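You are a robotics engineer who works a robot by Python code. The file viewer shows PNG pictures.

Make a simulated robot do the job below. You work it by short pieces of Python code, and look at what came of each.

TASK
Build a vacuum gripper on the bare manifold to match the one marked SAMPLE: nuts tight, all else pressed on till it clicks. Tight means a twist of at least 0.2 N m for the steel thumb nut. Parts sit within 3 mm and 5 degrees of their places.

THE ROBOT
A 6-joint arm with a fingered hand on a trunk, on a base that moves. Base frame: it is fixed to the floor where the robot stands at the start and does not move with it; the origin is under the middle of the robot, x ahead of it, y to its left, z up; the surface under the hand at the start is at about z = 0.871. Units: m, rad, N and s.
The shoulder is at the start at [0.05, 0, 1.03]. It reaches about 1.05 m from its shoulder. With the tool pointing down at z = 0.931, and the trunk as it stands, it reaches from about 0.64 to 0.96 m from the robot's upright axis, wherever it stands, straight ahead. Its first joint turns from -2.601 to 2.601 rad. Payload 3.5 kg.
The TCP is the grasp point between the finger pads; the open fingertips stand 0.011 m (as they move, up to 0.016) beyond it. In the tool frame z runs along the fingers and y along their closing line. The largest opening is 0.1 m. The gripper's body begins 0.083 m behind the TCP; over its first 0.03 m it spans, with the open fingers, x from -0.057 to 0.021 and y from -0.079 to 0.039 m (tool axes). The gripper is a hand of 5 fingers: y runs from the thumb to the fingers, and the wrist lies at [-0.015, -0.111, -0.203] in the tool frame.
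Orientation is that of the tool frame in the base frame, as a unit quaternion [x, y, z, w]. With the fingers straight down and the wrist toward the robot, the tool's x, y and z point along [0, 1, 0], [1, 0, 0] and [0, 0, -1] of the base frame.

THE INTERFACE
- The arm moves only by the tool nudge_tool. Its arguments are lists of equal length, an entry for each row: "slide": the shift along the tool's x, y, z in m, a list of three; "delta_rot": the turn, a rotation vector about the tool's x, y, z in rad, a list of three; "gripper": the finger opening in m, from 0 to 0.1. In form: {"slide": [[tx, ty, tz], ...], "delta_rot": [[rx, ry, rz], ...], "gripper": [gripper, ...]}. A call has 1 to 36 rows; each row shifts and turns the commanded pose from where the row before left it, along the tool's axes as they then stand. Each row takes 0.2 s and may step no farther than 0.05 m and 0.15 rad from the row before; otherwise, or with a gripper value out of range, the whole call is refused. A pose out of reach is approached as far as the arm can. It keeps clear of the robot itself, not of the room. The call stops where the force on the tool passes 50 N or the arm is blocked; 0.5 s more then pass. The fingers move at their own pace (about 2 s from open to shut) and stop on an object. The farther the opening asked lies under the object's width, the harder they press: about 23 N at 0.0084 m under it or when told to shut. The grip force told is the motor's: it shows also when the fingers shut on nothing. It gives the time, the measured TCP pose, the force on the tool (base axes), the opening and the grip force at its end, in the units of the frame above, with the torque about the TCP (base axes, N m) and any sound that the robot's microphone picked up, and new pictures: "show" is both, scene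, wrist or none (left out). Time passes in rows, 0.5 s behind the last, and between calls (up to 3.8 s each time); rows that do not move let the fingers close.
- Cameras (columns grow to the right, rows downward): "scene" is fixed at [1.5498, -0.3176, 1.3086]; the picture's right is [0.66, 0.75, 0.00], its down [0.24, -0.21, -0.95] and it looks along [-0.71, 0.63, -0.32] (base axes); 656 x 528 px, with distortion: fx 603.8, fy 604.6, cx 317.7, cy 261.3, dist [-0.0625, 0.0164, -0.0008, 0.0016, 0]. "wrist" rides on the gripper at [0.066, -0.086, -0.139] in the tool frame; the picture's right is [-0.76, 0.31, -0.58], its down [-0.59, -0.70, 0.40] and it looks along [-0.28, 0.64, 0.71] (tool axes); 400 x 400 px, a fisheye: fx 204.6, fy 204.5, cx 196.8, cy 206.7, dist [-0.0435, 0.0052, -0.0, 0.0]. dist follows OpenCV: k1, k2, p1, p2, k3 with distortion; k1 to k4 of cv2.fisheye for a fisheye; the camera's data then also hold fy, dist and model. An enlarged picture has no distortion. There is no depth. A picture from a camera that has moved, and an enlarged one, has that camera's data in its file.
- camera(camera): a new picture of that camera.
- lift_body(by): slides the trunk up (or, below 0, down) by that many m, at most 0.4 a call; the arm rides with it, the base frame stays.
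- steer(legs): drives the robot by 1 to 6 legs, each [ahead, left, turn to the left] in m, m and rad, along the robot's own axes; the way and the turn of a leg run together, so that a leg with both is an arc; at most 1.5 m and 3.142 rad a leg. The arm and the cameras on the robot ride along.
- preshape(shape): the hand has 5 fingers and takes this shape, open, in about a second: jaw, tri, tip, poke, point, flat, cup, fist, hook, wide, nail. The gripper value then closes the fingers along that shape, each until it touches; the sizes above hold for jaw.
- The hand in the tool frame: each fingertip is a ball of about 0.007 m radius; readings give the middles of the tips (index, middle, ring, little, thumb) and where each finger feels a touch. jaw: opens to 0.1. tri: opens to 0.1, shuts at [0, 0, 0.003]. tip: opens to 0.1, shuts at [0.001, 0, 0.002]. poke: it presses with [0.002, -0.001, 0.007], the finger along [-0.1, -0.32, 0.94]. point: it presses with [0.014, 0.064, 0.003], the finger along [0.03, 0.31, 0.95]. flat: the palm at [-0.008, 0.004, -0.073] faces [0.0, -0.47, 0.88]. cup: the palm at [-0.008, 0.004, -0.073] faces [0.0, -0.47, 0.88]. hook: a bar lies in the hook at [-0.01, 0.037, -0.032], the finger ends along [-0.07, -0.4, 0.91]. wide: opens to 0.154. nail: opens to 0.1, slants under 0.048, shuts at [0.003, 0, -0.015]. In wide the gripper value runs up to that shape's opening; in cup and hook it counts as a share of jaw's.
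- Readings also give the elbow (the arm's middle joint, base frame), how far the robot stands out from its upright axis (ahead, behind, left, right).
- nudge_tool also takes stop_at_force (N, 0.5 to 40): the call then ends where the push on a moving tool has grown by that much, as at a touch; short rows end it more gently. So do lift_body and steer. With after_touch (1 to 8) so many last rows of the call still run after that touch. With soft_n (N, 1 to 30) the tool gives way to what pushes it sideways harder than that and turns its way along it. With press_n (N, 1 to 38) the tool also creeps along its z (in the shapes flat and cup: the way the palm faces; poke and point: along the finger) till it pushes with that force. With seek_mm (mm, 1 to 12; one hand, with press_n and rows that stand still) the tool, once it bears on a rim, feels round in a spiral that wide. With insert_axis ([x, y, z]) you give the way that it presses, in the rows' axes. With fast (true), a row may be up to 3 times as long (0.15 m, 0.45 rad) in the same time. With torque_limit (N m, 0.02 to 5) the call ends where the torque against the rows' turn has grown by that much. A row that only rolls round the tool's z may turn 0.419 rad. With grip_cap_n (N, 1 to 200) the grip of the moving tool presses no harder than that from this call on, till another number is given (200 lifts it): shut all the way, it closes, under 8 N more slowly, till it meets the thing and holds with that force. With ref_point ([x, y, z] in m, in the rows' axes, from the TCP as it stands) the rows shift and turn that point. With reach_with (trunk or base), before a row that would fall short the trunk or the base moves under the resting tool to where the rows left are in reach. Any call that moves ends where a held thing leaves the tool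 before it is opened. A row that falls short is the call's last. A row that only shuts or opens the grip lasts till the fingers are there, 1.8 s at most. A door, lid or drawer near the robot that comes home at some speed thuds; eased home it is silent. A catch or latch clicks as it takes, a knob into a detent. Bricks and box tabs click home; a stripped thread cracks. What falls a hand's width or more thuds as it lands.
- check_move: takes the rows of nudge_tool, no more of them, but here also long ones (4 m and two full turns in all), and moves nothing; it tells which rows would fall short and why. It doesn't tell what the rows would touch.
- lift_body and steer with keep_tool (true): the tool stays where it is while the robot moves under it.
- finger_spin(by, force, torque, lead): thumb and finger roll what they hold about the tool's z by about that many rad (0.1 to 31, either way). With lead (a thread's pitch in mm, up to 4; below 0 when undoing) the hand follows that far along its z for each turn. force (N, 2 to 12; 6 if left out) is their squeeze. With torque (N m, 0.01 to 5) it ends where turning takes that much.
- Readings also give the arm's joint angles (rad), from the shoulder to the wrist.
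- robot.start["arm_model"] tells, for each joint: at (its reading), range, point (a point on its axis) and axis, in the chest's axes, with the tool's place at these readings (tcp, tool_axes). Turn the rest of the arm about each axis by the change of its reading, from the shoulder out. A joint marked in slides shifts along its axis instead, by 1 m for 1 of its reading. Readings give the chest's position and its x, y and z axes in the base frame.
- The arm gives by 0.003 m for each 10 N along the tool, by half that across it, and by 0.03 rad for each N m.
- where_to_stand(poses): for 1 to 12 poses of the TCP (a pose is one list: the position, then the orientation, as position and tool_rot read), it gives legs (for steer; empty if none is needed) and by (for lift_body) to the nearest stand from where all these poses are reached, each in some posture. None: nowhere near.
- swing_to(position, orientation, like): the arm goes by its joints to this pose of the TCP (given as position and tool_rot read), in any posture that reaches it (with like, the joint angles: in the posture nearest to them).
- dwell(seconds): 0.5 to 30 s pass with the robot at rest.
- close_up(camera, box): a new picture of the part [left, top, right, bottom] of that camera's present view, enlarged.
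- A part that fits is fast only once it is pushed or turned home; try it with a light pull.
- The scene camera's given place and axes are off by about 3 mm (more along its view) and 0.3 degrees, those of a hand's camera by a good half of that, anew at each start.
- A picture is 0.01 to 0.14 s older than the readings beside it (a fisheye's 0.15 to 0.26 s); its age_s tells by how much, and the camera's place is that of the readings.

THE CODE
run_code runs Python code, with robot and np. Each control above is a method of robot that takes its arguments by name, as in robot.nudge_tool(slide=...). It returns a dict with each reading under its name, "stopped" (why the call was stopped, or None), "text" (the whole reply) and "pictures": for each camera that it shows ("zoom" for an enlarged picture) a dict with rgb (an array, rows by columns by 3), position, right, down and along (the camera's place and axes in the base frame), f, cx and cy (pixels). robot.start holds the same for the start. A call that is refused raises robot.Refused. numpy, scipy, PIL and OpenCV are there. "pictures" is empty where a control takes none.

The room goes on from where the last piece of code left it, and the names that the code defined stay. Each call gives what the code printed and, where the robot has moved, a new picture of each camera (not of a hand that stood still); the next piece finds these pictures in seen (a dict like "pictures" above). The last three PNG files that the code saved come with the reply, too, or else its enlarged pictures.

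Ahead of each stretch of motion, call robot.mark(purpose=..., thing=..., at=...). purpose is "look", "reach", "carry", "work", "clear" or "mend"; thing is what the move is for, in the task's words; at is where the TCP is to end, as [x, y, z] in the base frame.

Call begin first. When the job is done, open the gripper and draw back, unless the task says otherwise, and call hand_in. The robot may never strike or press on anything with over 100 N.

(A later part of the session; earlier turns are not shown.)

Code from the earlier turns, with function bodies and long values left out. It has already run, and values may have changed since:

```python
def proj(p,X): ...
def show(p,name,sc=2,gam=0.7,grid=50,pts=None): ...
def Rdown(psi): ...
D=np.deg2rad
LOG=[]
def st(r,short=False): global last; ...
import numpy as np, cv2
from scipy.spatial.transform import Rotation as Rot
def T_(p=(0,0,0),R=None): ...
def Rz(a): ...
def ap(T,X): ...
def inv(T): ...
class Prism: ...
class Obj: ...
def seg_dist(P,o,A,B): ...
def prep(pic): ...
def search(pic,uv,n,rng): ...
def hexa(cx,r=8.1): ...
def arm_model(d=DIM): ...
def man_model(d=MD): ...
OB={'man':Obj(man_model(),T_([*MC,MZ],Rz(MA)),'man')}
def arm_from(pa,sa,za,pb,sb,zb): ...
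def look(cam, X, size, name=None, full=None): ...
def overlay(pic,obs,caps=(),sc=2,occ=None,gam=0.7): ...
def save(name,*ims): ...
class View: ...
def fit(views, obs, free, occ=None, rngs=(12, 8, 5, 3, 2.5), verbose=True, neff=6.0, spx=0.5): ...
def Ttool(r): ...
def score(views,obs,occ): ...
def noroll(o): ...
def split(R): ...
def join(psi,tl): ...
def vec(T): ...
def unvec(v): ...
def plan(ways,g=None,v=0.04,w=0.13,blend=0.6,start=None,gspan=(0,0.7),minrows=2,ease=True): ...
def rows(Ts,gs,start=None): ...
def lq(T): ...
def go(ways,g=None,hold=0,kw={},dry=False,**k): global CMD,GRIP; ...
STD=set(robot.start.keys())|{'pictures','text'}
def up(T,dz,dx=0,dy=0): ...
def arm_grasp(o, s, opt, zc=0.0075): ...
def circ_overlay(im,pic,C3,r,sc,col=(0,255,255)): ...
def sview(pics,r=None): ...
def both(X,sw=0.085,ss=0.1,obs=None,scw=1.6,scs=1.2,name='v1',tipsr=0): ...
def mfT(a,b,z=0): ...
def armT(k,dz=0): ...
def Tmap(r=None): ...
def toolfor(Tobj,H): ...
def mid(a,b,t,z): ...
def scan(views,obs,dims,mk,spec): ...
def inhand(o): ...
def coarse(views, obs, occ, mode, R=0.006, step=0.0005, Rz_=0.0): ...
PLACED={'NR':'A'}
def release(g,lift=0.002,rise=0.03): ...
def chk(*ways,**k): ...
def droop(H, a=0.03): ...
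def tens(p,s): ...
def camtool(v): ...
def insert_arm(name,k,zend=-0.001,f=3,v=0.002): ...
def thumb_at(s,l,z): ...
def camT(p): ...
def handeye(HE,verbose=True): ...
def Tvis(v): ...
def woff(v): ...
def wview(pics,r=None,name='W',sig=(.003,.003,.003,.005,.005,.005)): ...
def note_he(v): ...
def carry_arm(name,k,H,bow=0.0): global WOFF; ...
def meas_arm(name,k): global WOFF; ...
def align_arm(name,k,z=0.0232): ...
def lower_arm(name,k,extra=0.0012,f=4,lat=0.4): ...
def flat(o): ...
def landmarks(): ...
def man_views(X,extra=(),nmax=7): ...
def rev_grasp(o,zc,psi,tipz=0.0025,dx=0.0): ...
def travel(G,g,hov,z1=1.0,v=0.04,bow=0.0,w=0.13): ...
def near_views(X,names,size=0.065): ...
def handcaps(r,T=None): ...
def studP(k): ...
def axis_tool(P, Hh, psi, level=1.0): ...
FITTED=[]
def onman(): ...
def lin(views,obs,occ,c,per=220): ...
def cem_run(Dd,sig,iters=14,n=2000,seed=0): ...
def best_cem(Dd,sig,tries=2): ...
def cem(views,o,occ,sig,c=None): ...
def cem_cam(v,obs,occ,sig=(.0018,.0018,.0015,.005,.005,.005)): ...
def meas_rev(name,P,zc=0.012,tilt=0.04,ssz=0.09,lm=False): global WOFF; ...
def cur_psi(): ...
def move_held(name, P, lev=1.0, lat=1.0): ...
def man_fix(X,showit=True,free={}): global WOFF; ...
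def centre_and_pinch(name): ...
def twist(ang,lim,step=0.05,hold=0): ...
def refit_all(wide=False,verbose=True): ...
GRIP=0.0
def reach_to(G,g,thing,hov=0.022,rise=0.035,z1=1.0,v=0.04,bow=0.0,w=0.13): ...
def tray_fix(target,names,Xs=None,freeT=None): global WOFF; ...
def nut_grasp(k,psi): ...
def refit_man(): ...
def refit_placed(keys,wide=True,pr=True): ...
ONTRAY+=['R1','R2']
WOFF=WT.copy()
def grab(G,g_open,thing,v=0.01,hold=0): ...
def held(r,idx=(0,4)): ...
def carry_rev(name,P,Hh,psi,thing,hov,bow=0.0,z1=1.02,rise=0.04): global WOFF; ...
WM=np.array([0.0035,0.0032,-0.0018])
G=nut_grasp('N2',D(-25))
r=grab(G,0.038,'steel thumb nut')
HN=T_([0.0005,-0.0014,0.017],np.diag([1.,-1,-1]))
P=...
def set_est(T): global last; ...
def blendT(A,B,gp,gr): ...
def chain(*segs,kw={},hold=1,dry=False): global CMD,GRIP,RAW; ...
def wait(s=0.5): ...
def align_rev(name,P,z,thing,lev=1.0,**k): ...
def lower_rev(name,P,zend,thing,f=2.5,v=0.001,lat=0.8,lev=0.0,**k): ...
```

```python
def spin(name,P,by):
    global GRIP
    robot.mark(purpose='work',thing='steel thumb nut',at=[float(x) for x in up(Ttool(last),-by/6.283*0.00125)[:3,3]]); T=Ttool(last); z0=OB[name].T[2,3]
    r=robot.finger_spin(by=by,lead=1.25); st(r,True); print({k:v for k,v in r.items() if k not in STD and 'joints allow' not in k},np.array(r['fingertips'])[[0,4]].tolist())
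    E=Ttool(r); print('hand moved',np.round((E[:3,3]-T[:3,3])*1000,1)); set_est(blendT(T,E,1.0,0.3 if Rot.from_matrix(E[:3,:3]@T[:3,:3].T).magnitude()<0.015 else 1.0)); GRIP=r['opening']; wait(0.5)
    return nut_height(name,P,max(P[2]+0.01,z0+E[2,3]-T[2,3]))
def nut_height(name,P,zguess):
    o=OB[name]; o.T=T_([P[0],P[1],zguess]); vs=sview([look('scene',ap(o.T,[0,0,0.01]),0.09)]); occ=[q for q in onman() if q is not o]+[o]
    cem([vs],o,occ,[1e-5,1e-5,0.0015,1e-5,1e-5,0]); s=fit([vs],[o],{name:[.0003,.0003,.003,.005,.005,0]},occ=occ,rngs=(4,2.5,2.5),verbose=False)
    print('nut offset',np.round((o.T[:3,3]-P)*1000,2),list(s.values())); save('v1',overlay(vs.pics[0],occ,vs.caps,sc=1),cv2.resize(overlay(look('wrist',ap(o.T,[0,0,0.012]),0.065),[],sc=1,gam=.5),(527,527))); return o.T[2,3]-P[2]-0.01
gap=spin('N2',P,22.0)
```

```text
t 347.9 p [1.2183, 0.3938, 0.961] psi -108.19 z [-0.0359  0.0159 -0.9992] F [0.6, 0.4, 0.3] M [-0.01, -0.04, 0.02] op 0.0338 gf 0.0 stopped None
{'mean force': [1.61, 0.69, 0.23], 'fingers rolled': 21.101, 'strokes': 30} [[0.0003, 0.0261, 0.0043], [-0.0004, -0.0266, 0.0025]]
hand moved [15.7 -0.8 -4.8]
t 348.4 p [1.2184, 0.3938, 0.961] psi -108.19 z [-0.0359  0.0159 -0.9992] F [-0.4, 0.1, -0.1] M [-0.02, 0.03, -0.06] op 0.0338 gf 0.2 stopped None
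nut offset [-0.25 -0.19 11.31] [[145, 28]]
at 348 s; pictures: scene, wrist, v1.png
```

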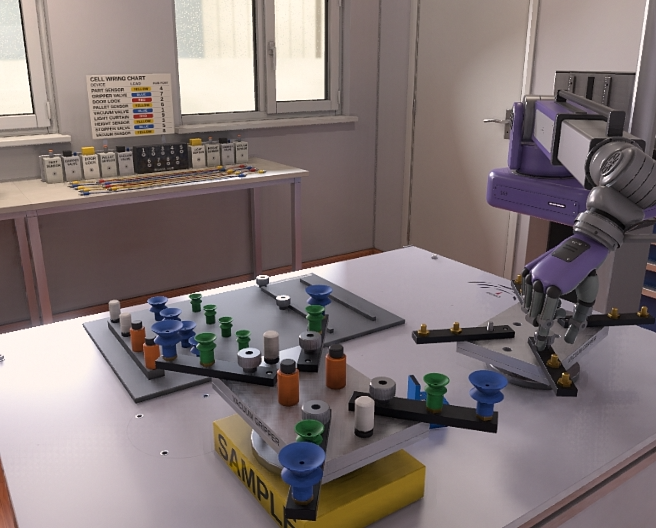

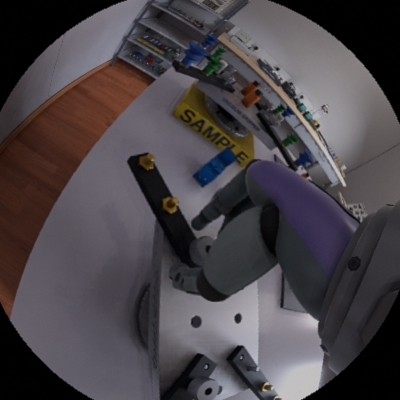

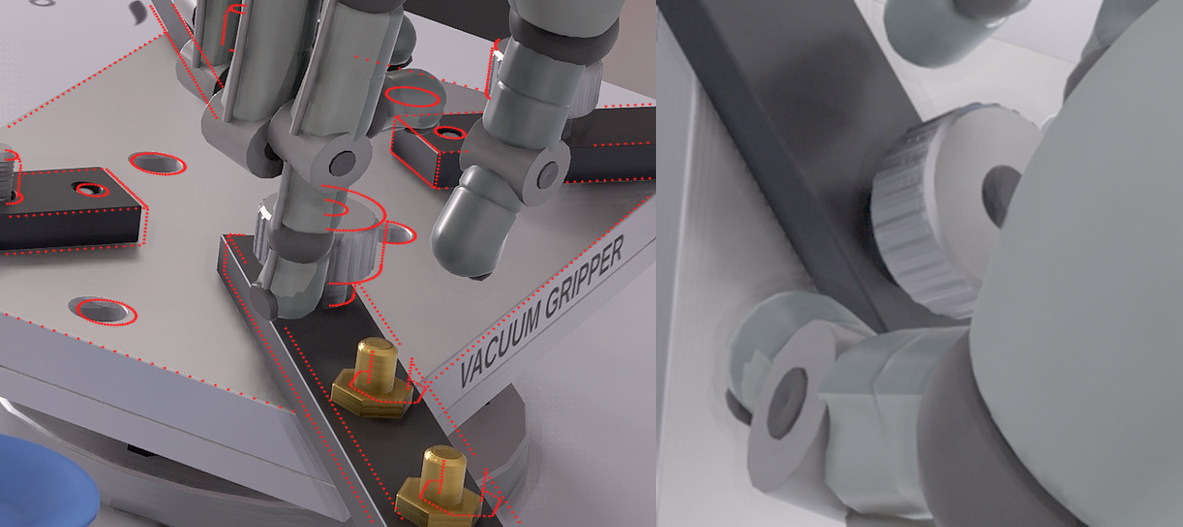

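```python
refit_all(wide=True); vs=refit_man(); refit_placed(list(PLACED)); OB['N1'].T=T_(studP('FL')+[0,0,0.01]); P=studP('FR')
gap=nut_height('N2',P,P[2]+0.0105); print(gap)
```

```text
assembly shift mm [-0.92 -0.39] turn deg -0.90 [1.1604 0.4609 0.93  ]
 view S [ 2.9 -1.4 -3.9  0.7  4.9 -0.5] man 390/618
  man [1.1604 0.461  0.93  ] axis [-0. -0.  1.] yaw 3.86 sd [0.  0.1 0.  0.  0.  0.5]
NR pin,stud,n2 offsets [[-0.61, -0.21], [-0.63, 0.52], [-0.67, 3.65]] yaw 1.78 [[478, 460]]
NL pin,stud,n2 offsets [[0.47, 0.96], [0.46, 0.09], [0.39, -3.63]] yaw -2.13 [[348, 194]]
FR pin,stud,n2 offsets [[0.24, -0.05], [0.24, -0.21], [0.23, -0.87]] yaw -0.38 [[402, 332]]
FL pin,stud,n2 offsets [[-0.36, -0.11], [-0.36, -0.36], [-0.37, -1.44]] yaw -0.61 [[412, 329]]
nut offset [ 0.18 -0.02 10.08] [[127, 77]]
8.44547765668311e-05
at 348 s; pictures: v1.png
```

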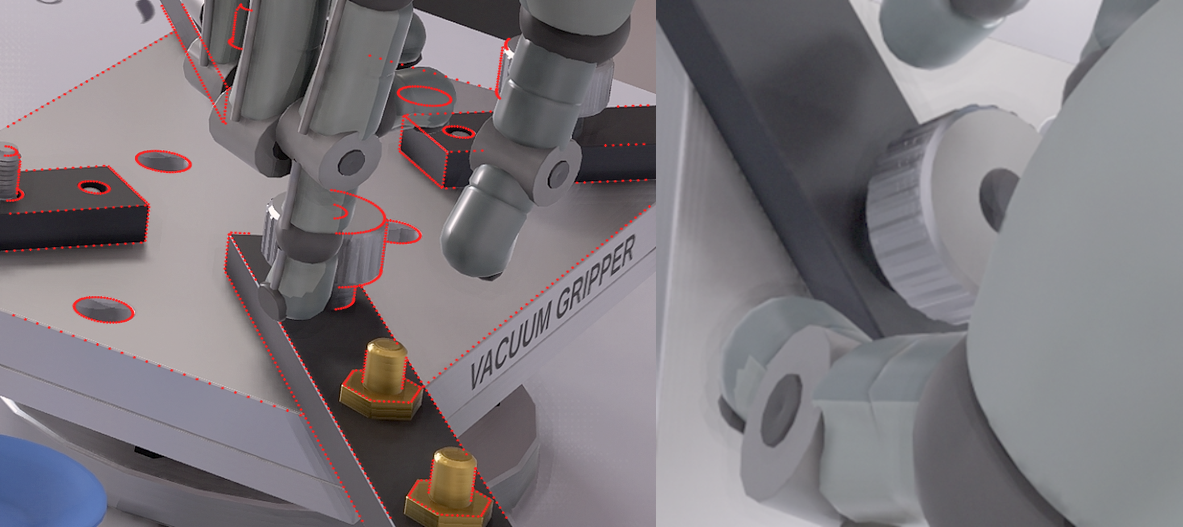

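```python
FITTED.append('N2'); OB['N2'].T=T_(studP('FR')+[0,0,0.01])
WOFF=np.array([0.0035,0.0025,-0.002]); NC=np.array([-0.0003,0.0005,0.0]); NZT=0.0133
def nut_tri(name,psi): return rev_grasp(OB[name],NZT,psi,tipz=0.003)@T_([-NC[0],-NC[1],0])
G=nut_tri('N2',D(-70)); T=Ttool(last)
robot.mark(purpose='reach',thing='steel thumb nut',at=[float(x) for x in G[:3,3]])
r=chain(([up(T,0.02),up(G,0.03)],None,dict(v=0.015,blend=0.6)),hold=0)
T=Ttool(last); st(robot.preshape(shape='tri'),True); set_est(T); GRIP=0.1
r=chain(([up(G,0.024)],0.05,dict(minrows=4,gspan=(0,1))),([up(G,0.008)],0.042,dict(v=0.008)),hold=3); print(r['fingertips'])
vw=man_fix(ap(OB['N2'].T,[0,0,0.013])); print('nut in hand',np.round(inhand(OB['N2'])[:3,3]*1000,1))
```

```text
t 350.5 p [1.2008, 0.3958, 0.9867] psi -69.96 z [-0.0032 -0.0046 -1.    ] F [-0.3, 1.1, -0.4] M [-0.04, 0.01, 0.02] op 0.0303 gf 0.0 stopped None
   rows 9 err mm [-0.8  0.1 -1.6] mrad [-4.6  3.2  0.6] {}
t 351.4 p [1.2008, 0.3958, 0.9866] psi -70.08 z [-0.0013 -0.0043 -1.    ] F [-0.9, 0.3, -0.2] M [-0.01, 0.0, 0.02] op 0.0995 gf 0.1 stopped None
t 355.8 p [1.2011, 0.3951, 0.9654] psi -70.08 z [-0.0016 -0.0023 -1.    ] F [0.9, -0.3, -0.2] M [0.0, -0.01, 0.01] op 0.043 gf 0.0 stopped None
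   rows 12 err mm [-0.5 -0.6 -0.9] mrad [-2.3  1.6 -1.3] {'mean force': [-0.07, 0.1, -0.14]}
[[0.0079, 0.0286, 0.0042], [-0.0091, 0.0281, 0.0041], [-0.0246, -0.0154, -0.0405], [-0.0326, -0.0154, -0.0487], [0.0005, -0.0293, 0.0034]]
cam [0.8 0.6 0.1 3.1 1.2 0.3] landmarks 1148/1790 WOFF [ 2.6  1.8 -2.1]
nut in hand [ 1.   0.1 24. ]
at 356 s; pictures: scene, wrist, v1.png
```

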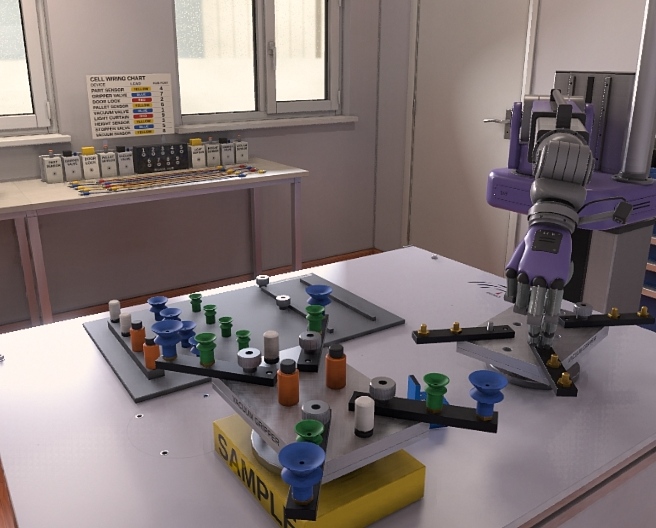

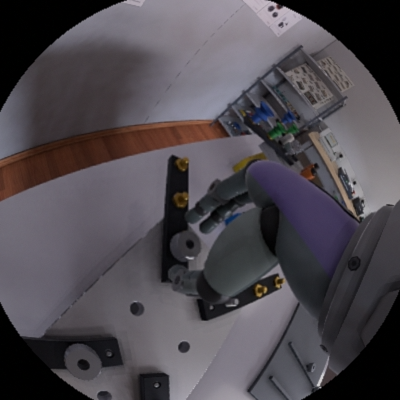

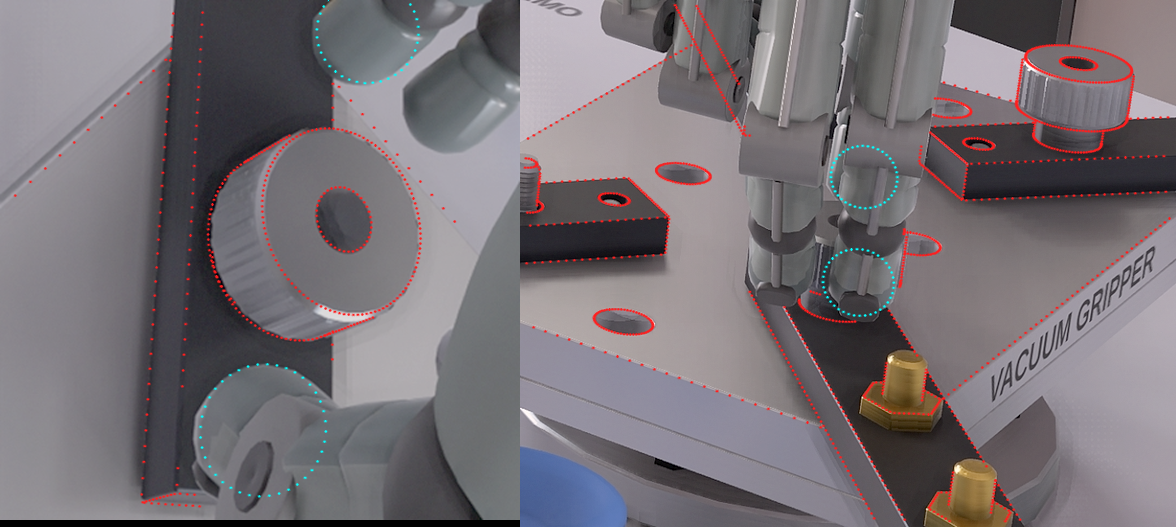

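```python
def twist(ang,lim,step=0.06,hold=0,g=0.0,dz=0.0):
    global GRIP
    n=int(np.ceil(abs(ang)/step)); a=ang/n; sl=(NC-Rz(a)@NC+[0,0,dz/n]).tolist(); T=Ttool(last)
    rw=dict(slide=[sl]*n+[[0,0,0]]*hold,delta_rot=[[0,0,a]]*n+[[0,0,0]]*hold,gripper=[g]*(n+hold))
    c=robot.check_move(**rw)['text'].split('\n')[0]; assert c.startswith('every row'),c
    r=robot.nudge_tool(**rw,**({'torque_limit':lim} if lim else {})); st(r,True); GRIP=g; E=Ttool(r)
    print('   ',{k:v for k,v in r.items() if k not in STD and 'joints allow' not in k and not k.startswith('stopped')})
    done=ang if not r['stopped'] else Rot.from_matrix(T[:3,:3].T@E[:3,:3]).as_rotvec()[2]
    Tn=T@T_(NC+[0,0,dz*done/ang])@T_(R=Rz(done))@T_(-NC)
    set_est(E if r['stopped'] and 'left the tool' in r['stopped'] else Tn); return r
G=nut_tri('N2',cur_psi()); robot.mark(purpose='reach',thing='steel thumb nut',at=[float(x) for x in G[:3,3]])
r=chain(([G],0.034,dict(v=0.004)),([G],0.0,dict(minrows=1)),hold=0); print(r['fingertips'])
robot.mark(purpose='work',thing='steel thumb nut',at=[float(x) for x in G[:3,3]])
r=twist(1.0,0.33)
```

```text
t 358.7 p [1.2025, 0.397, 0.9575] psi -69.96 z [-0.0013 -0.0043 -1.    ] F [2.7, 0.3, -0.8] M [-0.01, -0.01, 0.05] op 0.0184 gf 22.6 stopped None
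   rows 5 err mm [-0.1  0.6 -0.8] mrad [-4.3  1.3  1. ] {'touch': [[0.0058, 0.0115, 0.004], [-0.0079, 0.0128, 0.0038], None, None, [-0.0014, -0.0106, 0.0017]]}
[[0.009, 0.0151, 0.0042], [-0.0088, 0.0167, 0.0038], [-0.0233, -0.0193, -0.051], [-0.0322, -0.0183, -0.0591], [0.0007, -0.0155, 0.0011]]
t 363.1 p [1.2027, 0.3916, 0.9566] psi -109.56 z [ 0.0056 -0.003  -1.    ] F [4.6, -14.2, -0.4] M [0.01, 0.0, 0.1] op 0.0133 gf 23.0 stopped stopped in row 13: the torque grew by the amount asked; the commanded pose is now the measured one
    {'touch': [[0.0088, 0.0082, 0.0016], [-0.0073, 0.0091, 0.0016], None, None, [0.0112, 0.0052, -0.0024]]}
at 363 s; pictures: scene, wrist
```

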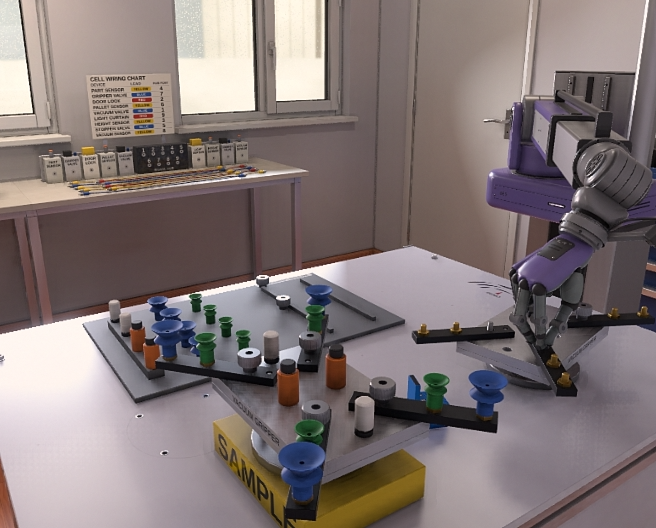

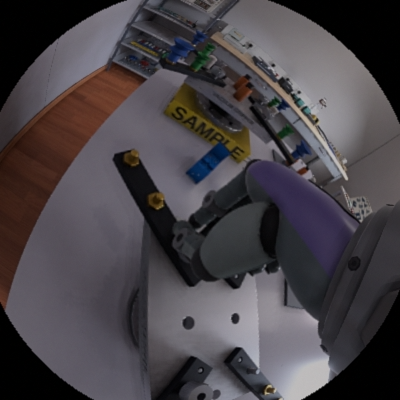

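```python
print(last['fingertips']); set_est(Ttool(LOG[-1]))
X=ap(OB['N2'].T,[0,0,0.015]); pw=look('wrist',X,0.065); ps=sview([look('scene',X,0.09)]).pics[0]
save('v1',overlay(pw,[],sc=1.5,gam=.5),overlay(ps,onman(),handcaps(last,Tmap()),sc=1.2))
c=proj(ps,X).astype(int); show(ps['rgb'][max(0,c[1]-120):c[1]+80,c[0]-130:c[0]+130],'v2',sc=3,grid=0,gam=0.6)
```

```text
[[0.0084, 0.011, 0.0027], [-0.0089, 0.0121, 0.002], [-0.0222, -0.0204, -0.055], [-0.032, -0.0167, -0.0627], [0.0148, 0.0042, -0.0063]]
at 363 s; pictures: v1.png, v2.png
```

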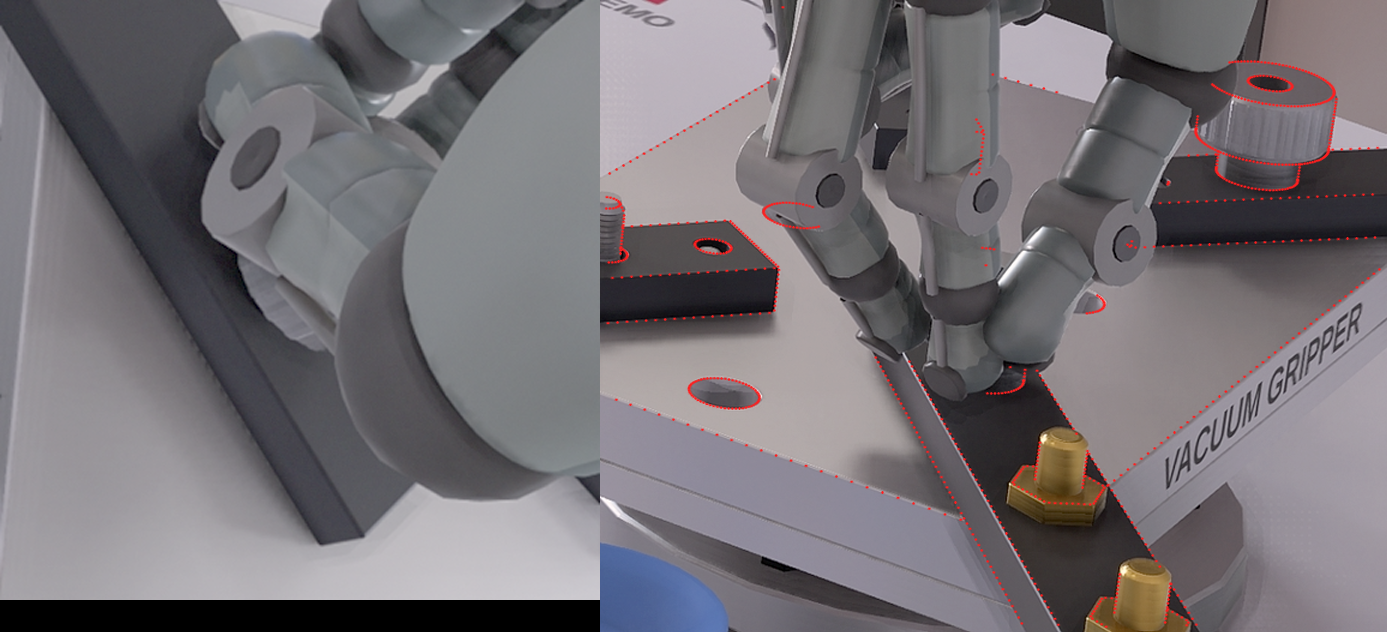

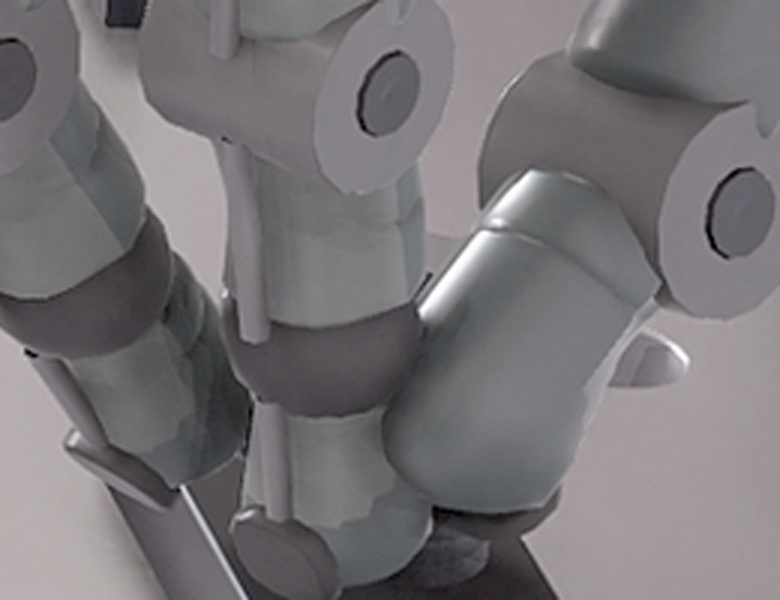

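```python
T=Ttool(last); GRIP=0.0
robot.mark(purpose='mend',thing='steel thumb nut',at=[float(x) for x in up(T,0.02)[:3,3]])
r=chain(([T@T_([0,0.002,0])],None,dict(minrows=2)),([up(T@T_([0,0.002,0]),0.02)],None,dict(v=0.007)),hold=0,kw=dict(grip_cap_n=3)); print(r['fingertips'])
```

```text
t 365.2 p [1.2029, 0.3959, 0.9763] psi -109.70 z [ 0.0036 -0.0027 -1.    ] F [0.6, -0.4, 0.3] M [-0.01, 0.01, -0.02] op 0.0 gf 0.8 stopped stopped in row 7: the held thing left the tool; the commanded pose is now the measured one
   rows 7 err mm [ 0.9  6.2 -0.3] mrad [ 0.3  2.  -2.3] {}
[[0.0087, 0.005, 0.0023], [-0.0088, 0.0084, 0.0044], [-0.0243, -0.017, -0.0415], [-0.0333, -0.0166, -0.0491], [0.0002, -0.0071, 0.0028]]
at 365 s; pictures: scene, wrist
```

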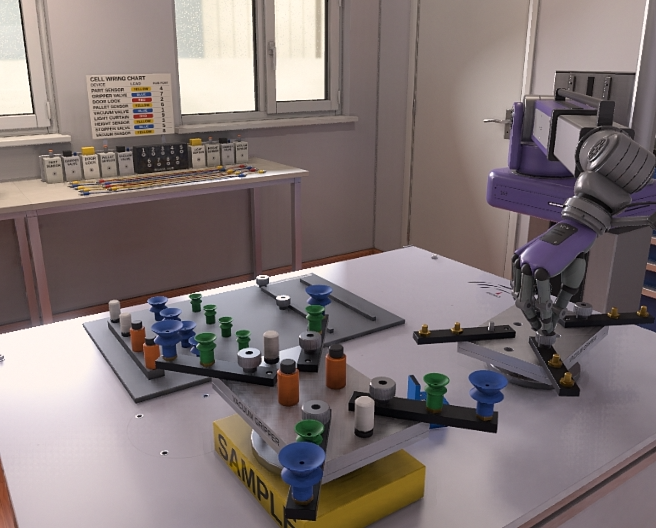

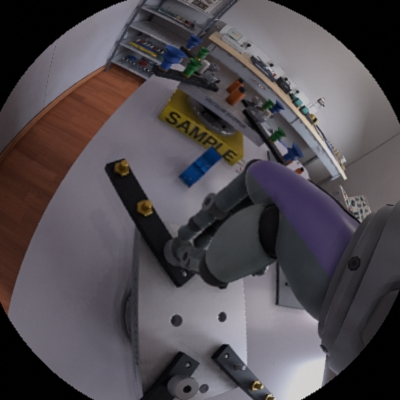

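```python
refit_all(); OB['N2'].T=T_(studP('FR')+[0,0,0.01]); WOFF=np.array([0.0028,0.002,-0.002])
def nut_low(name,psi,zf=0.011,tilt=D(6)):
    R=Rdown(psi)@Rot.from_rotvec([-tilt,0,0]).as_matrix()      # thumb side lower
    return T_(OB[name].T[:3,3]+[0,0,zf]-WOFF-R@np.array([-0.0003,0.0003,0.004])+[0,0,-0.015*np.sin(tilt)],R)
G=nut_low('N2',D(-118)); print('tips z on nut',np.round(ap(G,[[0.009,0.015,0.004],[0,-0.0155,0.001]])[:,2]+WOFF[2]-OB['N2'].T[2,3],4))
robot.mark(purpose='mend',thing='steel thumb nut',at=[float(x) for x in G[:3,3]])
r=chain(([up(G,0.026)],0.042,dict(minrows=4,gspan=(0,0.5))),([up(G,0.007)],None,dict(v=0.008)),hold=3,kw=dict(grip_cap_n=200)); print(r['fingertips'])
vw=man_fix(ap(OB['N2'].T,[0,0,0.013])); print('to go',np.round((nut_low('N2',cur_psi())[:3,3]-Ttool(last)[:3,3])*1000,1))
```

```text
assembly shift mm [0.19 1.18] turn deg 0.62 [1.1606 0.4621 0.93  ]
tips z on nut [0.011  0.0108]
t 368.1 p [1.203, 0.3967, 0.9635] psi -118.15 z [-0.0509 -0.0881 -0.9948] F [1.1, -0.1, 0.1] M [-0.02, 0.01, -0.02] op 0.0395 gf 0.0 stopped None
   rows 12 err mm [-0.7 -1.1  1.1] mrad [ 4.1  1.6 -2.9] {'mean force': [0.0, -0.23, 0.24]}
[[0.0093, 0.0286, 0.0036], [-0.0089, 0.0276, 0.0038], [-0.0231, -0.0168, -0.0408], [-0.0333, -0.0166, -0.0491], [0.0, -0.0296, 0.0029]]
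cam [ 0.7  0.5 -0.6 -0.  -3.1  0.7] landmarks 1287/2140 WOFF [ 2.2  1.4 -1.3]
to go [ 0.7  0.9 -8. ]
at 368 s; pictures: scene, wrist, v1.png
```

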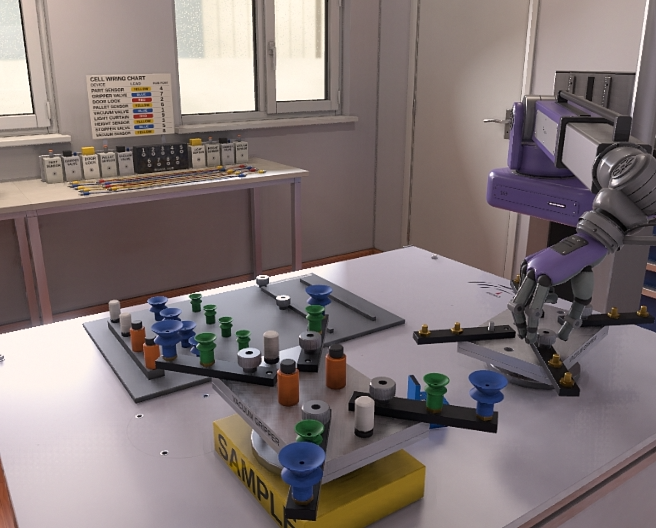

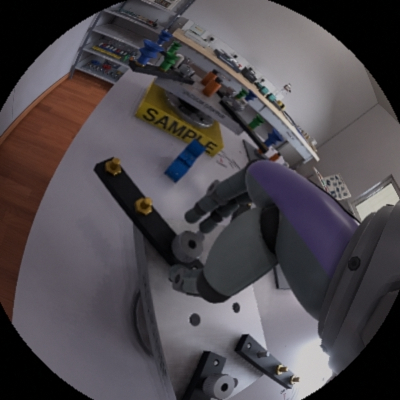

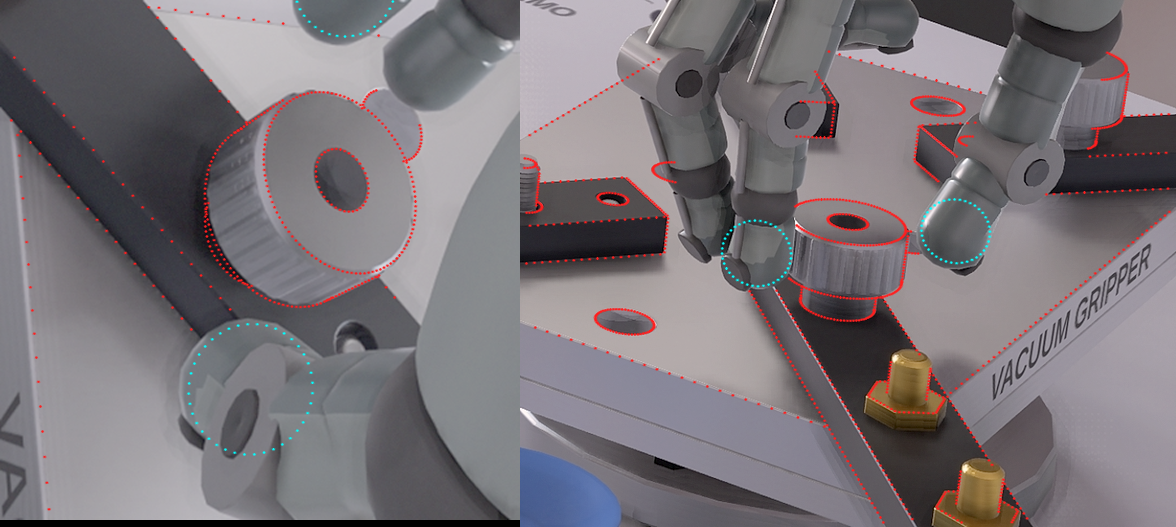

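```python
def turn_rows(name,ang,n,dz=0.0):
    c=OB[name].T[:3,3]-WOFF; T=Ttool(last); Ts=[]
    for i in range(1,n+1): Ts.append(T_(c+[0,0,-dz*i/n])@T_(R=Rz(-ang*i/n))@T_(-c)@T)
    return Ts
def axis_torque(r,name):
    d=Ttool(last)[:3,3]+WOFF-OB[name].T[:3,3]; F=np.array(r.get('mean force',r['ft_force'])); return r['moment'][2]+d[0]*F[1]-d[1]*F[0]
def twistv(name,ang,lim=None,step=0.05,g=0.0,dz=0.0,hold=0,quiet=False):
    global GRIP
    n=int(np.ceil(abs(ang)/step-1e-9)); T=Ttool(last); Ts=turn_rows(name,ang,n,dz); Ts+=[Ts[-1]]*hold; rw=rows(Ts,[g]*len(Ts))
    c=robot.check_move(**rw)['text'].split('\n')[0]; assert c.startswith('every row'),c
    r=robot.nudge_tool(**rw,**({'torque_limit':lim} if lim else {})); GRIP=g; E=Ttool(r); global last; last=r; LOG.append({k:v for k,v in r.items() if k!='pictures'})
    set_est(E if r['stopped'] else Ts[-1]); f=np.array(r['fingertips'])
    print('t',r['clock'],'psi %.1f'%np.rad2deg(cur_psi()),'F',r['ft_force'],'Mz',r['moment'][2],'op',r['opening'],'gf',r['grasp_force'],'thumb',f[4],'idx z',f[0,2],'mid z',f[1,2],(r['stopped'] or '')[:60],r.get('sound',''))
    return r
G=nut_low('N2',cur_psi(),zf=0.0117)
r=chain(([G],0.034,dict(v=0.004)),([G],0.0,dict(minrows=1)),hold=0); print(r['fingertips'])
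robot.mark(purpose='work',thing='steel thumb nut',at=[float(x) for x in G[:3,3]])
def tighten_steps(name,goal=0.29,first=None,maxn=12,d=0.06):
    for i in range(maxn):
        r=twistv(name,d,step=0.06); f=np.array(r['fingertips'])
        if r['moment'][2]>=goal or f[4,2]<-0.0015 or r['stopped'] or np.hypot(*r['ft_force'][:2])>10: break
    return r
r=tighten_steps('N2',maxn=8)
```

```text
Traceback (most recent call last):
  File "code92", line 12
SyntaxError: name 'last' is used prior to global declaration
at 368 s; pictures: none, as the robot has not moved
```

```python
def turn_rows(name,ang,n,dz=0.0):
    c=OB[name].T[:3,3]-WOFF; T=Ttool(last); Ts=[]
    for i in range(1,n+1): Ts.append(T_(c+[0,0,-dz*i/n])@T_(R=Rz(-ang*i/n))@T_(-c)@T)
    return Ts
def twistv(name,ang,lim=None,step=0.05,g=0.0,dz=0.0,hold=0):
    global GRIP,last
    n=int(np.ceil(abs(ang)/step-1e-9)); T=Ttool(last); Ts=turn_rows(name,ang,n,dz); Ts+=[Ts[-1]]*hold; rw=rows(Ts,[g]*len(Ts))
    c=robot.check_move(**rw)['text'].split('\n')[0]; assert c.startswith('every row'),c
    r=robot.nudge_tool(**rw,**({'torque_limit':lim} if lim else {})); GRIP=g; E=Ttool(r); last=r; LOG.append({k:v for k,v in r.items() if k!='pictures'})
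    set_est(E if r['stopped'] else Ts[-1]); f=np.array(r['fingertips'])
    print('t',r['clock'],'psi %.1f'%np.rad2deg(cur_psi()),'F',r['ft_force'],'Mz',r['moment'][2],'op',r['opening'],'gf',r['grasp_force'],'thumb',f[4],'idx z',f[0,2],'mid z',f[1,2],(r['stopped'] or '')[:60],[(k,v) for k,v in r.items() if 'sound' in k or 'heard' in k])
    return r
G=nut_low('N2',cur_psi(),zf=0.0117)
r=chain(([G],0.034,dict(v=0.004)),([G],0.0,dict(minrows=1)),hold=0); print(r['fingertips'])
robot.mark(purpose='work',thing='steel thumb nut',at=[float(x) for x in G[:3,3]])
def tighten_steps(name,goal=0.29,maxn=12,d=0.06):
    for i in range(maxn):
        r=twistv(name,d,step=0.06); f=np.array(r['fingertips'])
        if r['moment'][2]>=goal or f[4,2]<-0.0015 or r['stopped'] or np.hypot(*r['ft_force'][:2])>10: break
    return r
r=tighten_steps('N2',maxn=8)
```

```text
t 370.1 p [1.2026, 0.3982, 0.9554] psi -118.26 z [-0.0481 -0.0847 -0.9952] F [0.7, 0.9, 0.3] M [-0.02, 0.0, -0.05] op 0.021 gf 22.6 stopped None
   rows 5 err mm [-1.6 -0.2  0.1] mrad [ 7.4 -1.4 -4.1] {'touch': [[0.0085, 0.0125, 0.0029], [-0.0057, 0.0118, 0.0029], None, None, [-0.0001, -0.0119, 0.0021]]}
[[0.009, 0.0162, 0.0037], [-0.0087, 0.0151, 0.0027], [-0.024, -0.0167, -0.0447], [-0.0331, -0.017, -0.0522], [0.0007, -0.0172, 0.0019]]
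t 370.9 psi -121.5 F [3.3, -2.0, 0.5] Mz 0.01 op 0.0161 gf 22.8 thumb [-0.0009 -0.0162  0.0018] idx z 0.0037 mid z 0.0027  []
t 371.5 psi -125.0 F [3.5, -0.6, 0.2] Mz 0.08 op 0.0157 gf 22.9 thumb [-0.0014 -0.0166  0.0023] idx z 0.0034 mid z 0.0041  []
t 372.2 psi -128.4 F [2.4, -1.7, -0.1] Mz 0.1 op 0.0156 gf 23.2 thumb [-0.0016 -0.0163  0.0018] idx z 0.0034 mid z 0.0041  []
t 372.8 psi -131.8 F [4.3, -1.7, 0.2] Mz 0.16 op 0.0155 gf 23.6 thumb [-0.0016 -0.0163  0.0018] idx z 0.0034 mid z 0.0041  []
t 373.4 psi -135.3 F [5.4, -1.2, -0.4] Mz 0.28 op 0.0155 gf 23.1 thumb [-0.0036 -0.0167  0.0022] idx z 0.0033 mid z 0.0042  []
t 373.9 psi -138.7 F [5.6, -3.4, 0.4] Mz 0.3 op 0.0157 gf 22.9 thumb [-0.0036 -0.0167  0.0022] idx z 0.003 mid z 0.0042  []
at 374 s; pictures: scene, wrist
```

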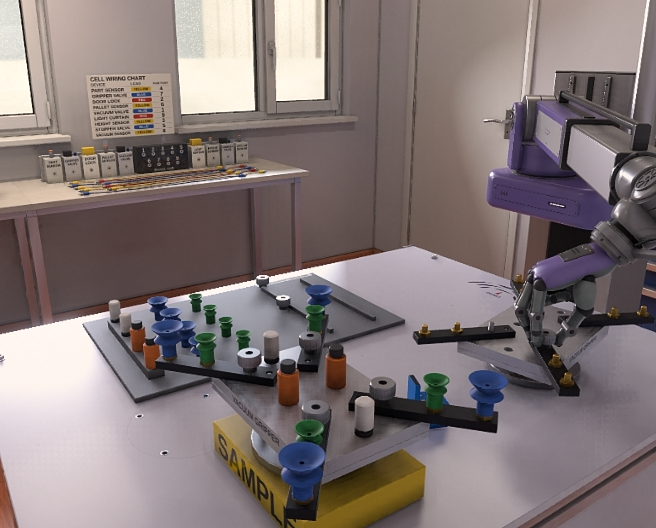

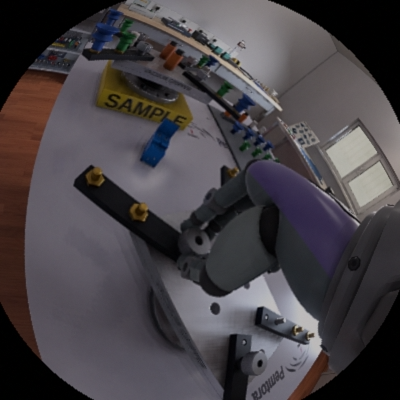

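```python
def let_go(thing,g=0.04):
    T=Ttool(last); robot.mark(purpose='clear',thing=thing,at=[float(x) for x in up(T,0.03)[:3,3]])
    return chain(([T],g,dict(minrows=1)),hold=0)
let_go('steel thumb nut')
WOFF=np.array([0.003,0.0028,-0.0016]); OB['N1'].T=T_(studP('FL')+[0,0,0.01])
G=nut_low('N1',D(-25),zf=0.0117); T=Ttool(last); v0=vec(T); v1=vec(G)
robot.mark(purpose='reach',thing='steel thumb nut',at=[float(x) for x in G[:3,3]])
r=chain(([up(T,0.03),mid(v0,v1,0.15,0.997),mid(v0,v1,0.9,0.997),up(G,0.03),up(G,0.008)],0.042,dict(v=0.025,w=0.14)),hold=3)
refit_all(); vw=man_fix(ap(OB['N1'].T,[0,0,0.013])); print('to go',np.round((nut_low('N1',cur_psi(),zf=0.0117)[:3,3]-Ttool(last)[:3,3])*1000,1))
```

```text
t 376.5 p [1.2048, 0.3959, 0.9559] psi -137.49 z [-0.0744 -0.0699 -0.9948] F [0.2, 1.0, 0.1] M [-0.01, 0.01, -0.01] op 0.0405 gf 0.2 stopped None
   rows 1 err mm [ 0.8 -2.4  0.6] mrad [-0.9 -1.7 21.7] {'mean force': [0.26, 0.15, 0.56]}
t 381.1 p [1.1907, 0.5309, 0.9639] psi -25.60 z [ 0.0902 -0.0495 -0.9947] F [0.3, 0.1, -0.6] M [-0.01, 0.02, -0.02] op 0.041 gf 0.1 stopped None
   rows 22 err mm [-1.3  1.8  0.2] mrad [ -4.3   4.1 -11. ] {'mean force': [-0.17, -0.13, -0.09]}
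assembly shift mm [-0.01  0.17] turn deg -0.03 [1.1606 0.4623 0.93  ]
cam [-0.  -0.8  0.9  3.4  4.8  6.1] landmarks 1192/1978 WOFF [ 3.1  3.6 -2.2]
to go [ 0.5 -1.6 -7.5]
at 381 s; pictures: scene, wrist, v1.png
```

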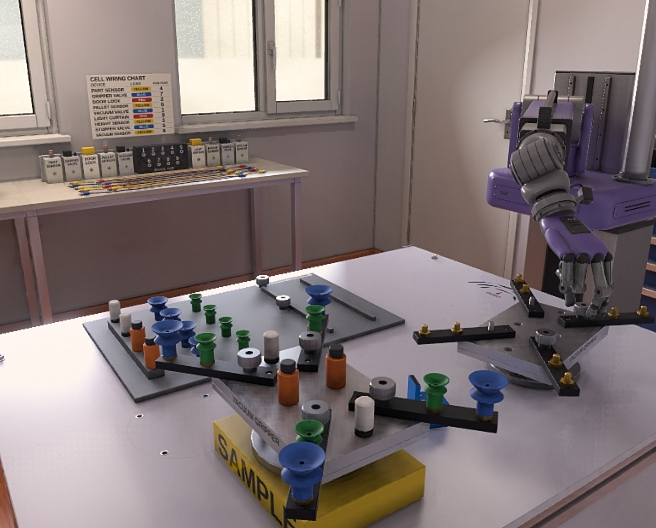

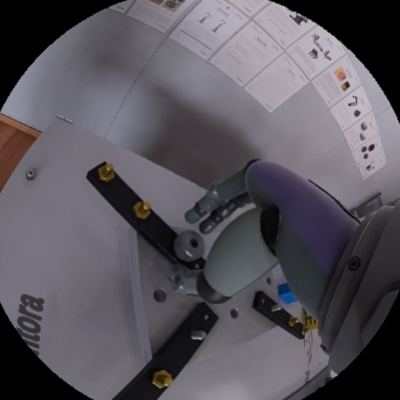

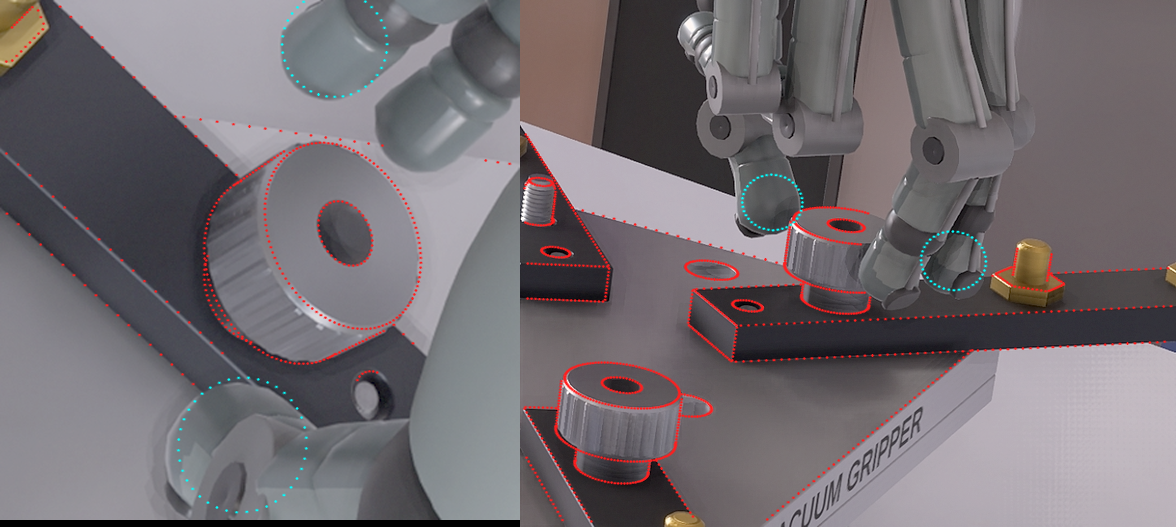

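```python
G=nut_low('N1',cur_psi(),zf=0.0117)
r=chain(([G],0.034,dict(v=0.004)),([G],0.0,dict(minrows=1)),hold=0); print(r['fingertips'])
robot.mark(purpose='work',thing='steel thumb nut',at=[float(x) for x in G[:3,3]])
r=twistv('N1',0.3,lim=0.3,step=0.05)
if r['moment'][2]<0.28 and r['fingertips'][4][2]>-0.0015: r=tighten_steps('N1',goal=0.28,maxn=6)
```

```text
t 383.4 p [1.1918, 0.5282, 0.9559] psi -25.60 z [ 0.0891 -0.0478 -0.9949] F [1.5, -0.5, 0.5] M [0.05, 0.06, 0.02] op 0.016 gf 17.6 stopped None
   rows 5 err mm [-0.1 -0.2 -0.3] mrad [-2.6  5.2 -8.3] {'touch': [[0.0061, 0.0118, 0.0012], [-0.0072, 0.01, 0.0029], None, None, [-0.0003, -0.012, 0.0028]]}
[[0.0082, 0.0151, 0.0041], [-0.0087, 0.014, 0.0043], [-0.023, -0.0177, -0.0465], [-0.0311, -0.0168, -0.0559], [0.0006, -0.0186, 0.0034]]
t 385.2 psi -42.5 F [-2.1, -1.2, 0.7] Mz 0.15 op 0.0142 gf 22.7 thumb [-0.004  -0.0167  0.0024] idx z 0.0037 mid z 0.0029  []
t 385.6 psi -45.9 F [-5.4, -0.8, 0.0] Mz 0.22 op 0.0135 gf 22.9 thumb [-0.0033 -0.0175  0.0029] idx z 0.0045 mid z 0.0028  []
t 386.3 psi -49.3 F [-4.5, -1.5, 0.3] Mz 0.24 op 0.0134 gf 23.5 thumb [-0.0033 -0.0175  0.0029] idx z 0.004 mid z 0.0025  []
t 387.3 psi -52.8 F [-6.4, -1.1, 0.5] Mz 0.3 op 0.0134 gf 23.2 thumb [-0.0033 -0.0175  0.0029] idx z 0.0045 mid z 0.0037  []
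at 387 s; pictures: scene, wrist
```

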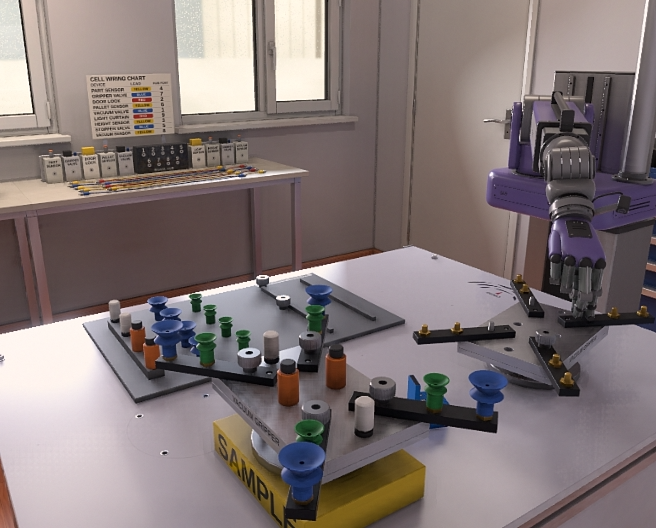

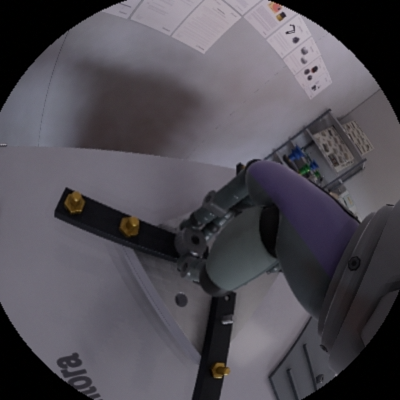

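```python
let_go('steel thumb nut'); set_est(blendT(Ttool(last),RAW,0,0.7))
refit_all(); refit_placed(['NL','NR'])
def side_pose(k,s,psi_opt,lat,zc=0.006):
    # tool with its middle 'lat' to the arm's left of the arm's nominal centre line
    G=arm_grasp(Obj([],armT(k)),s,psi_opt,zc); G[:3,3]+=armT(k)[:3,1]*lat-WOFF; return G
WOFF=np.array([0.003,0.0032,-0.002])
G=side_pose('NL',0.100,'ii',-0.003); print(G[:3,3],lq(G)); T=Ttool(last); v0=vec(T); v1=vec(G)
robot.mark(purpose='reach',thing='arm',at=[float(x) for x in G[:3,3]])
ways=[up(T,0.03),up(mid(v0,v1,0.3,0.992),0,0,-0.02),up(mid(v0,v1,0.65,0.99),0,0,-0.025),mid(v0,v1,0.97,0.985),up(G,0.022)]
chain((ways,0.04,dict(v=0.025,w=0.14)),hold=3,dry=True)
```

```text
t 389.9 p [1.1898, 0.5265, 0.9564] psi -51.63 z [ 0.0586 -0.0833 -0.9948] F [0.1, -1.2, 0.0] M [0.0, 0.02, 0.01] op 0.0425 gf 0.1 stopped None
   rows 1 err mm [-2.4 -2.   0.2] mrad [-1.2  4.9 19.4] {'mean force': [-1.16, -0.55, 0.16]}
assembly shift mm [ 0.09 -0.04] turn deg -0.03 [1.1607 0.4623 0.93  ]
NL pin,stud,n2 offsets [[0.33, 0.23], [0.32, -0.47], [0.27, -3.45]] yaw -1.71 [[482, 416]]
NR pin,stud,n2 offsets [[-0.43, -0.5], [-0.45, 0.32], [-0.51, 3.81]] yaw 1.99 [[478, 455]]
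[1.0613 0.579  0.941 ] (np.float64(0.5090153655765115), np.float64(1.4418387600652438))
rows 18 L 0.506..0.527 q6max 1.48 every row is in reach
at 390 s; pictures: scene, wrist, 852_zoom.png, 854_zoom.png, 855_zoom.png
```

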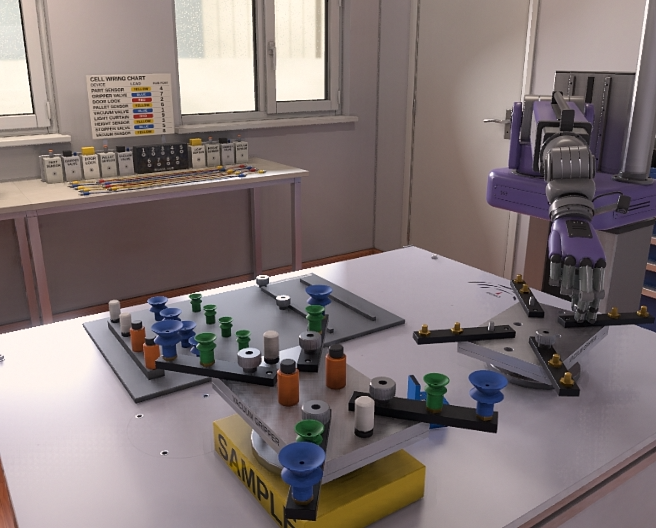

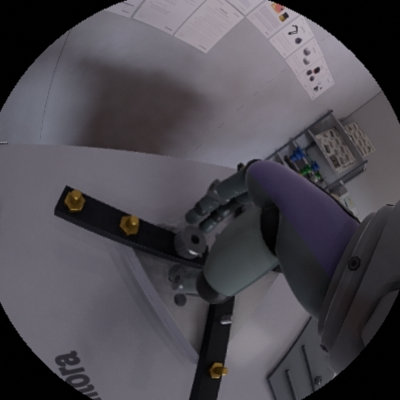

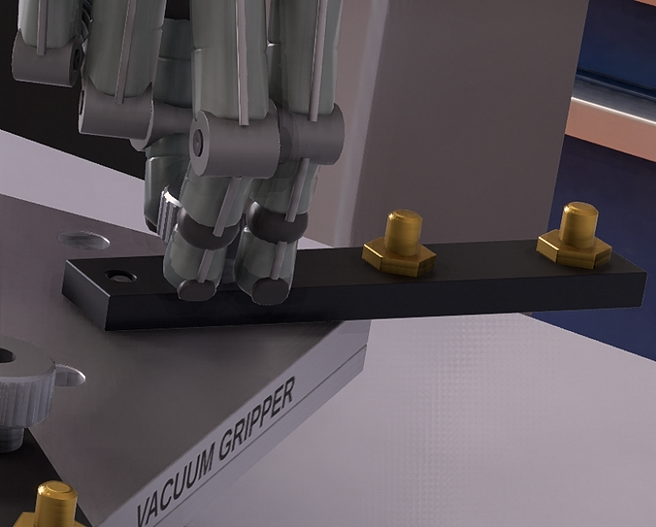

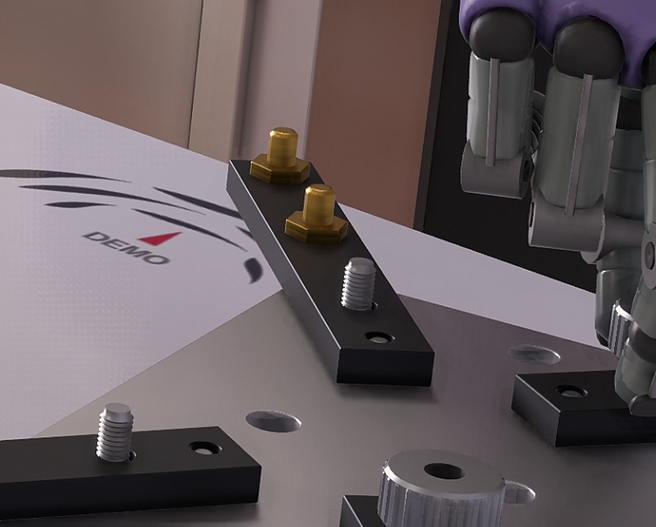

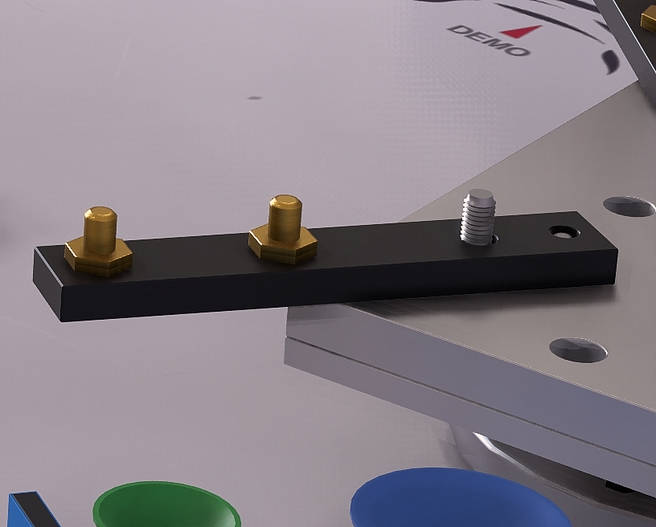

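```python
def let_go(thing,g=0.04):
    T=Ttool(last); robot.mark(purpose='clear',thing=thing,at=[float(x) for x in up(T,0.03)[:3,3]])
    r=chain(([T],g,dict(minrows=1)),hold=0); set_est(blendT(CMD,RAW,0.7,0.7)); return r
set_est(RAW)
G=side_pose('NL',0.100,'ii',0.0); T=Ttool(last); v0=vec(T); v1=vec(G)
robot.mark(purpose='reach',thing='arm',at=[float(x) for x in G[:3,3]])
ways=[up(T,0.03),up(mid(v0,v1,0.3,0.992),0,0,-0.02),up(mid(v0,v1,0.65,0.99),0,0,-0.025),mid(v0,v1,0.97,0.985),up(G,0.019)]
r=chain((ways,0.04,dict(v=0.025,w=0.14)),hold=3)
vw=man_fix(ap(OB['D'].T,[0.1,0,0.012])); print('tips in arm frame',np.round(ap(inv(OB['D'].T)@Tmap(),np.array(last['fingertips'])[[0,1,4]])*1000,1))
```

```text
t 393.6 p [1.0619, 0.5812, 0.9601] psi -137.03 z [ 0.0065 -0.005  -1.    ] F [0.2, -0.6, 0.2] M [-0.03, 0.0, 0.02] op 0.0426 gf 0.0 stopped None
   rows 18 err mm [2.7 4.3 0.1] mrad [ -5.   -6.6 -20.7] {'mean force': [-0.06, 0.15, 0.32]}
cam [-1.2 -2.   1.   9.2  7.  15.9] landmarks 2250/3030 WOFF [ 4.3  5.2 -2.5]
tips in arm frame [[ 91.1  25.   23. ]
 [108.2  25.9  24.6]
 [102.  -30.2  24.8]]
at 394 s; pictures: scene, wrist, v1.png
```

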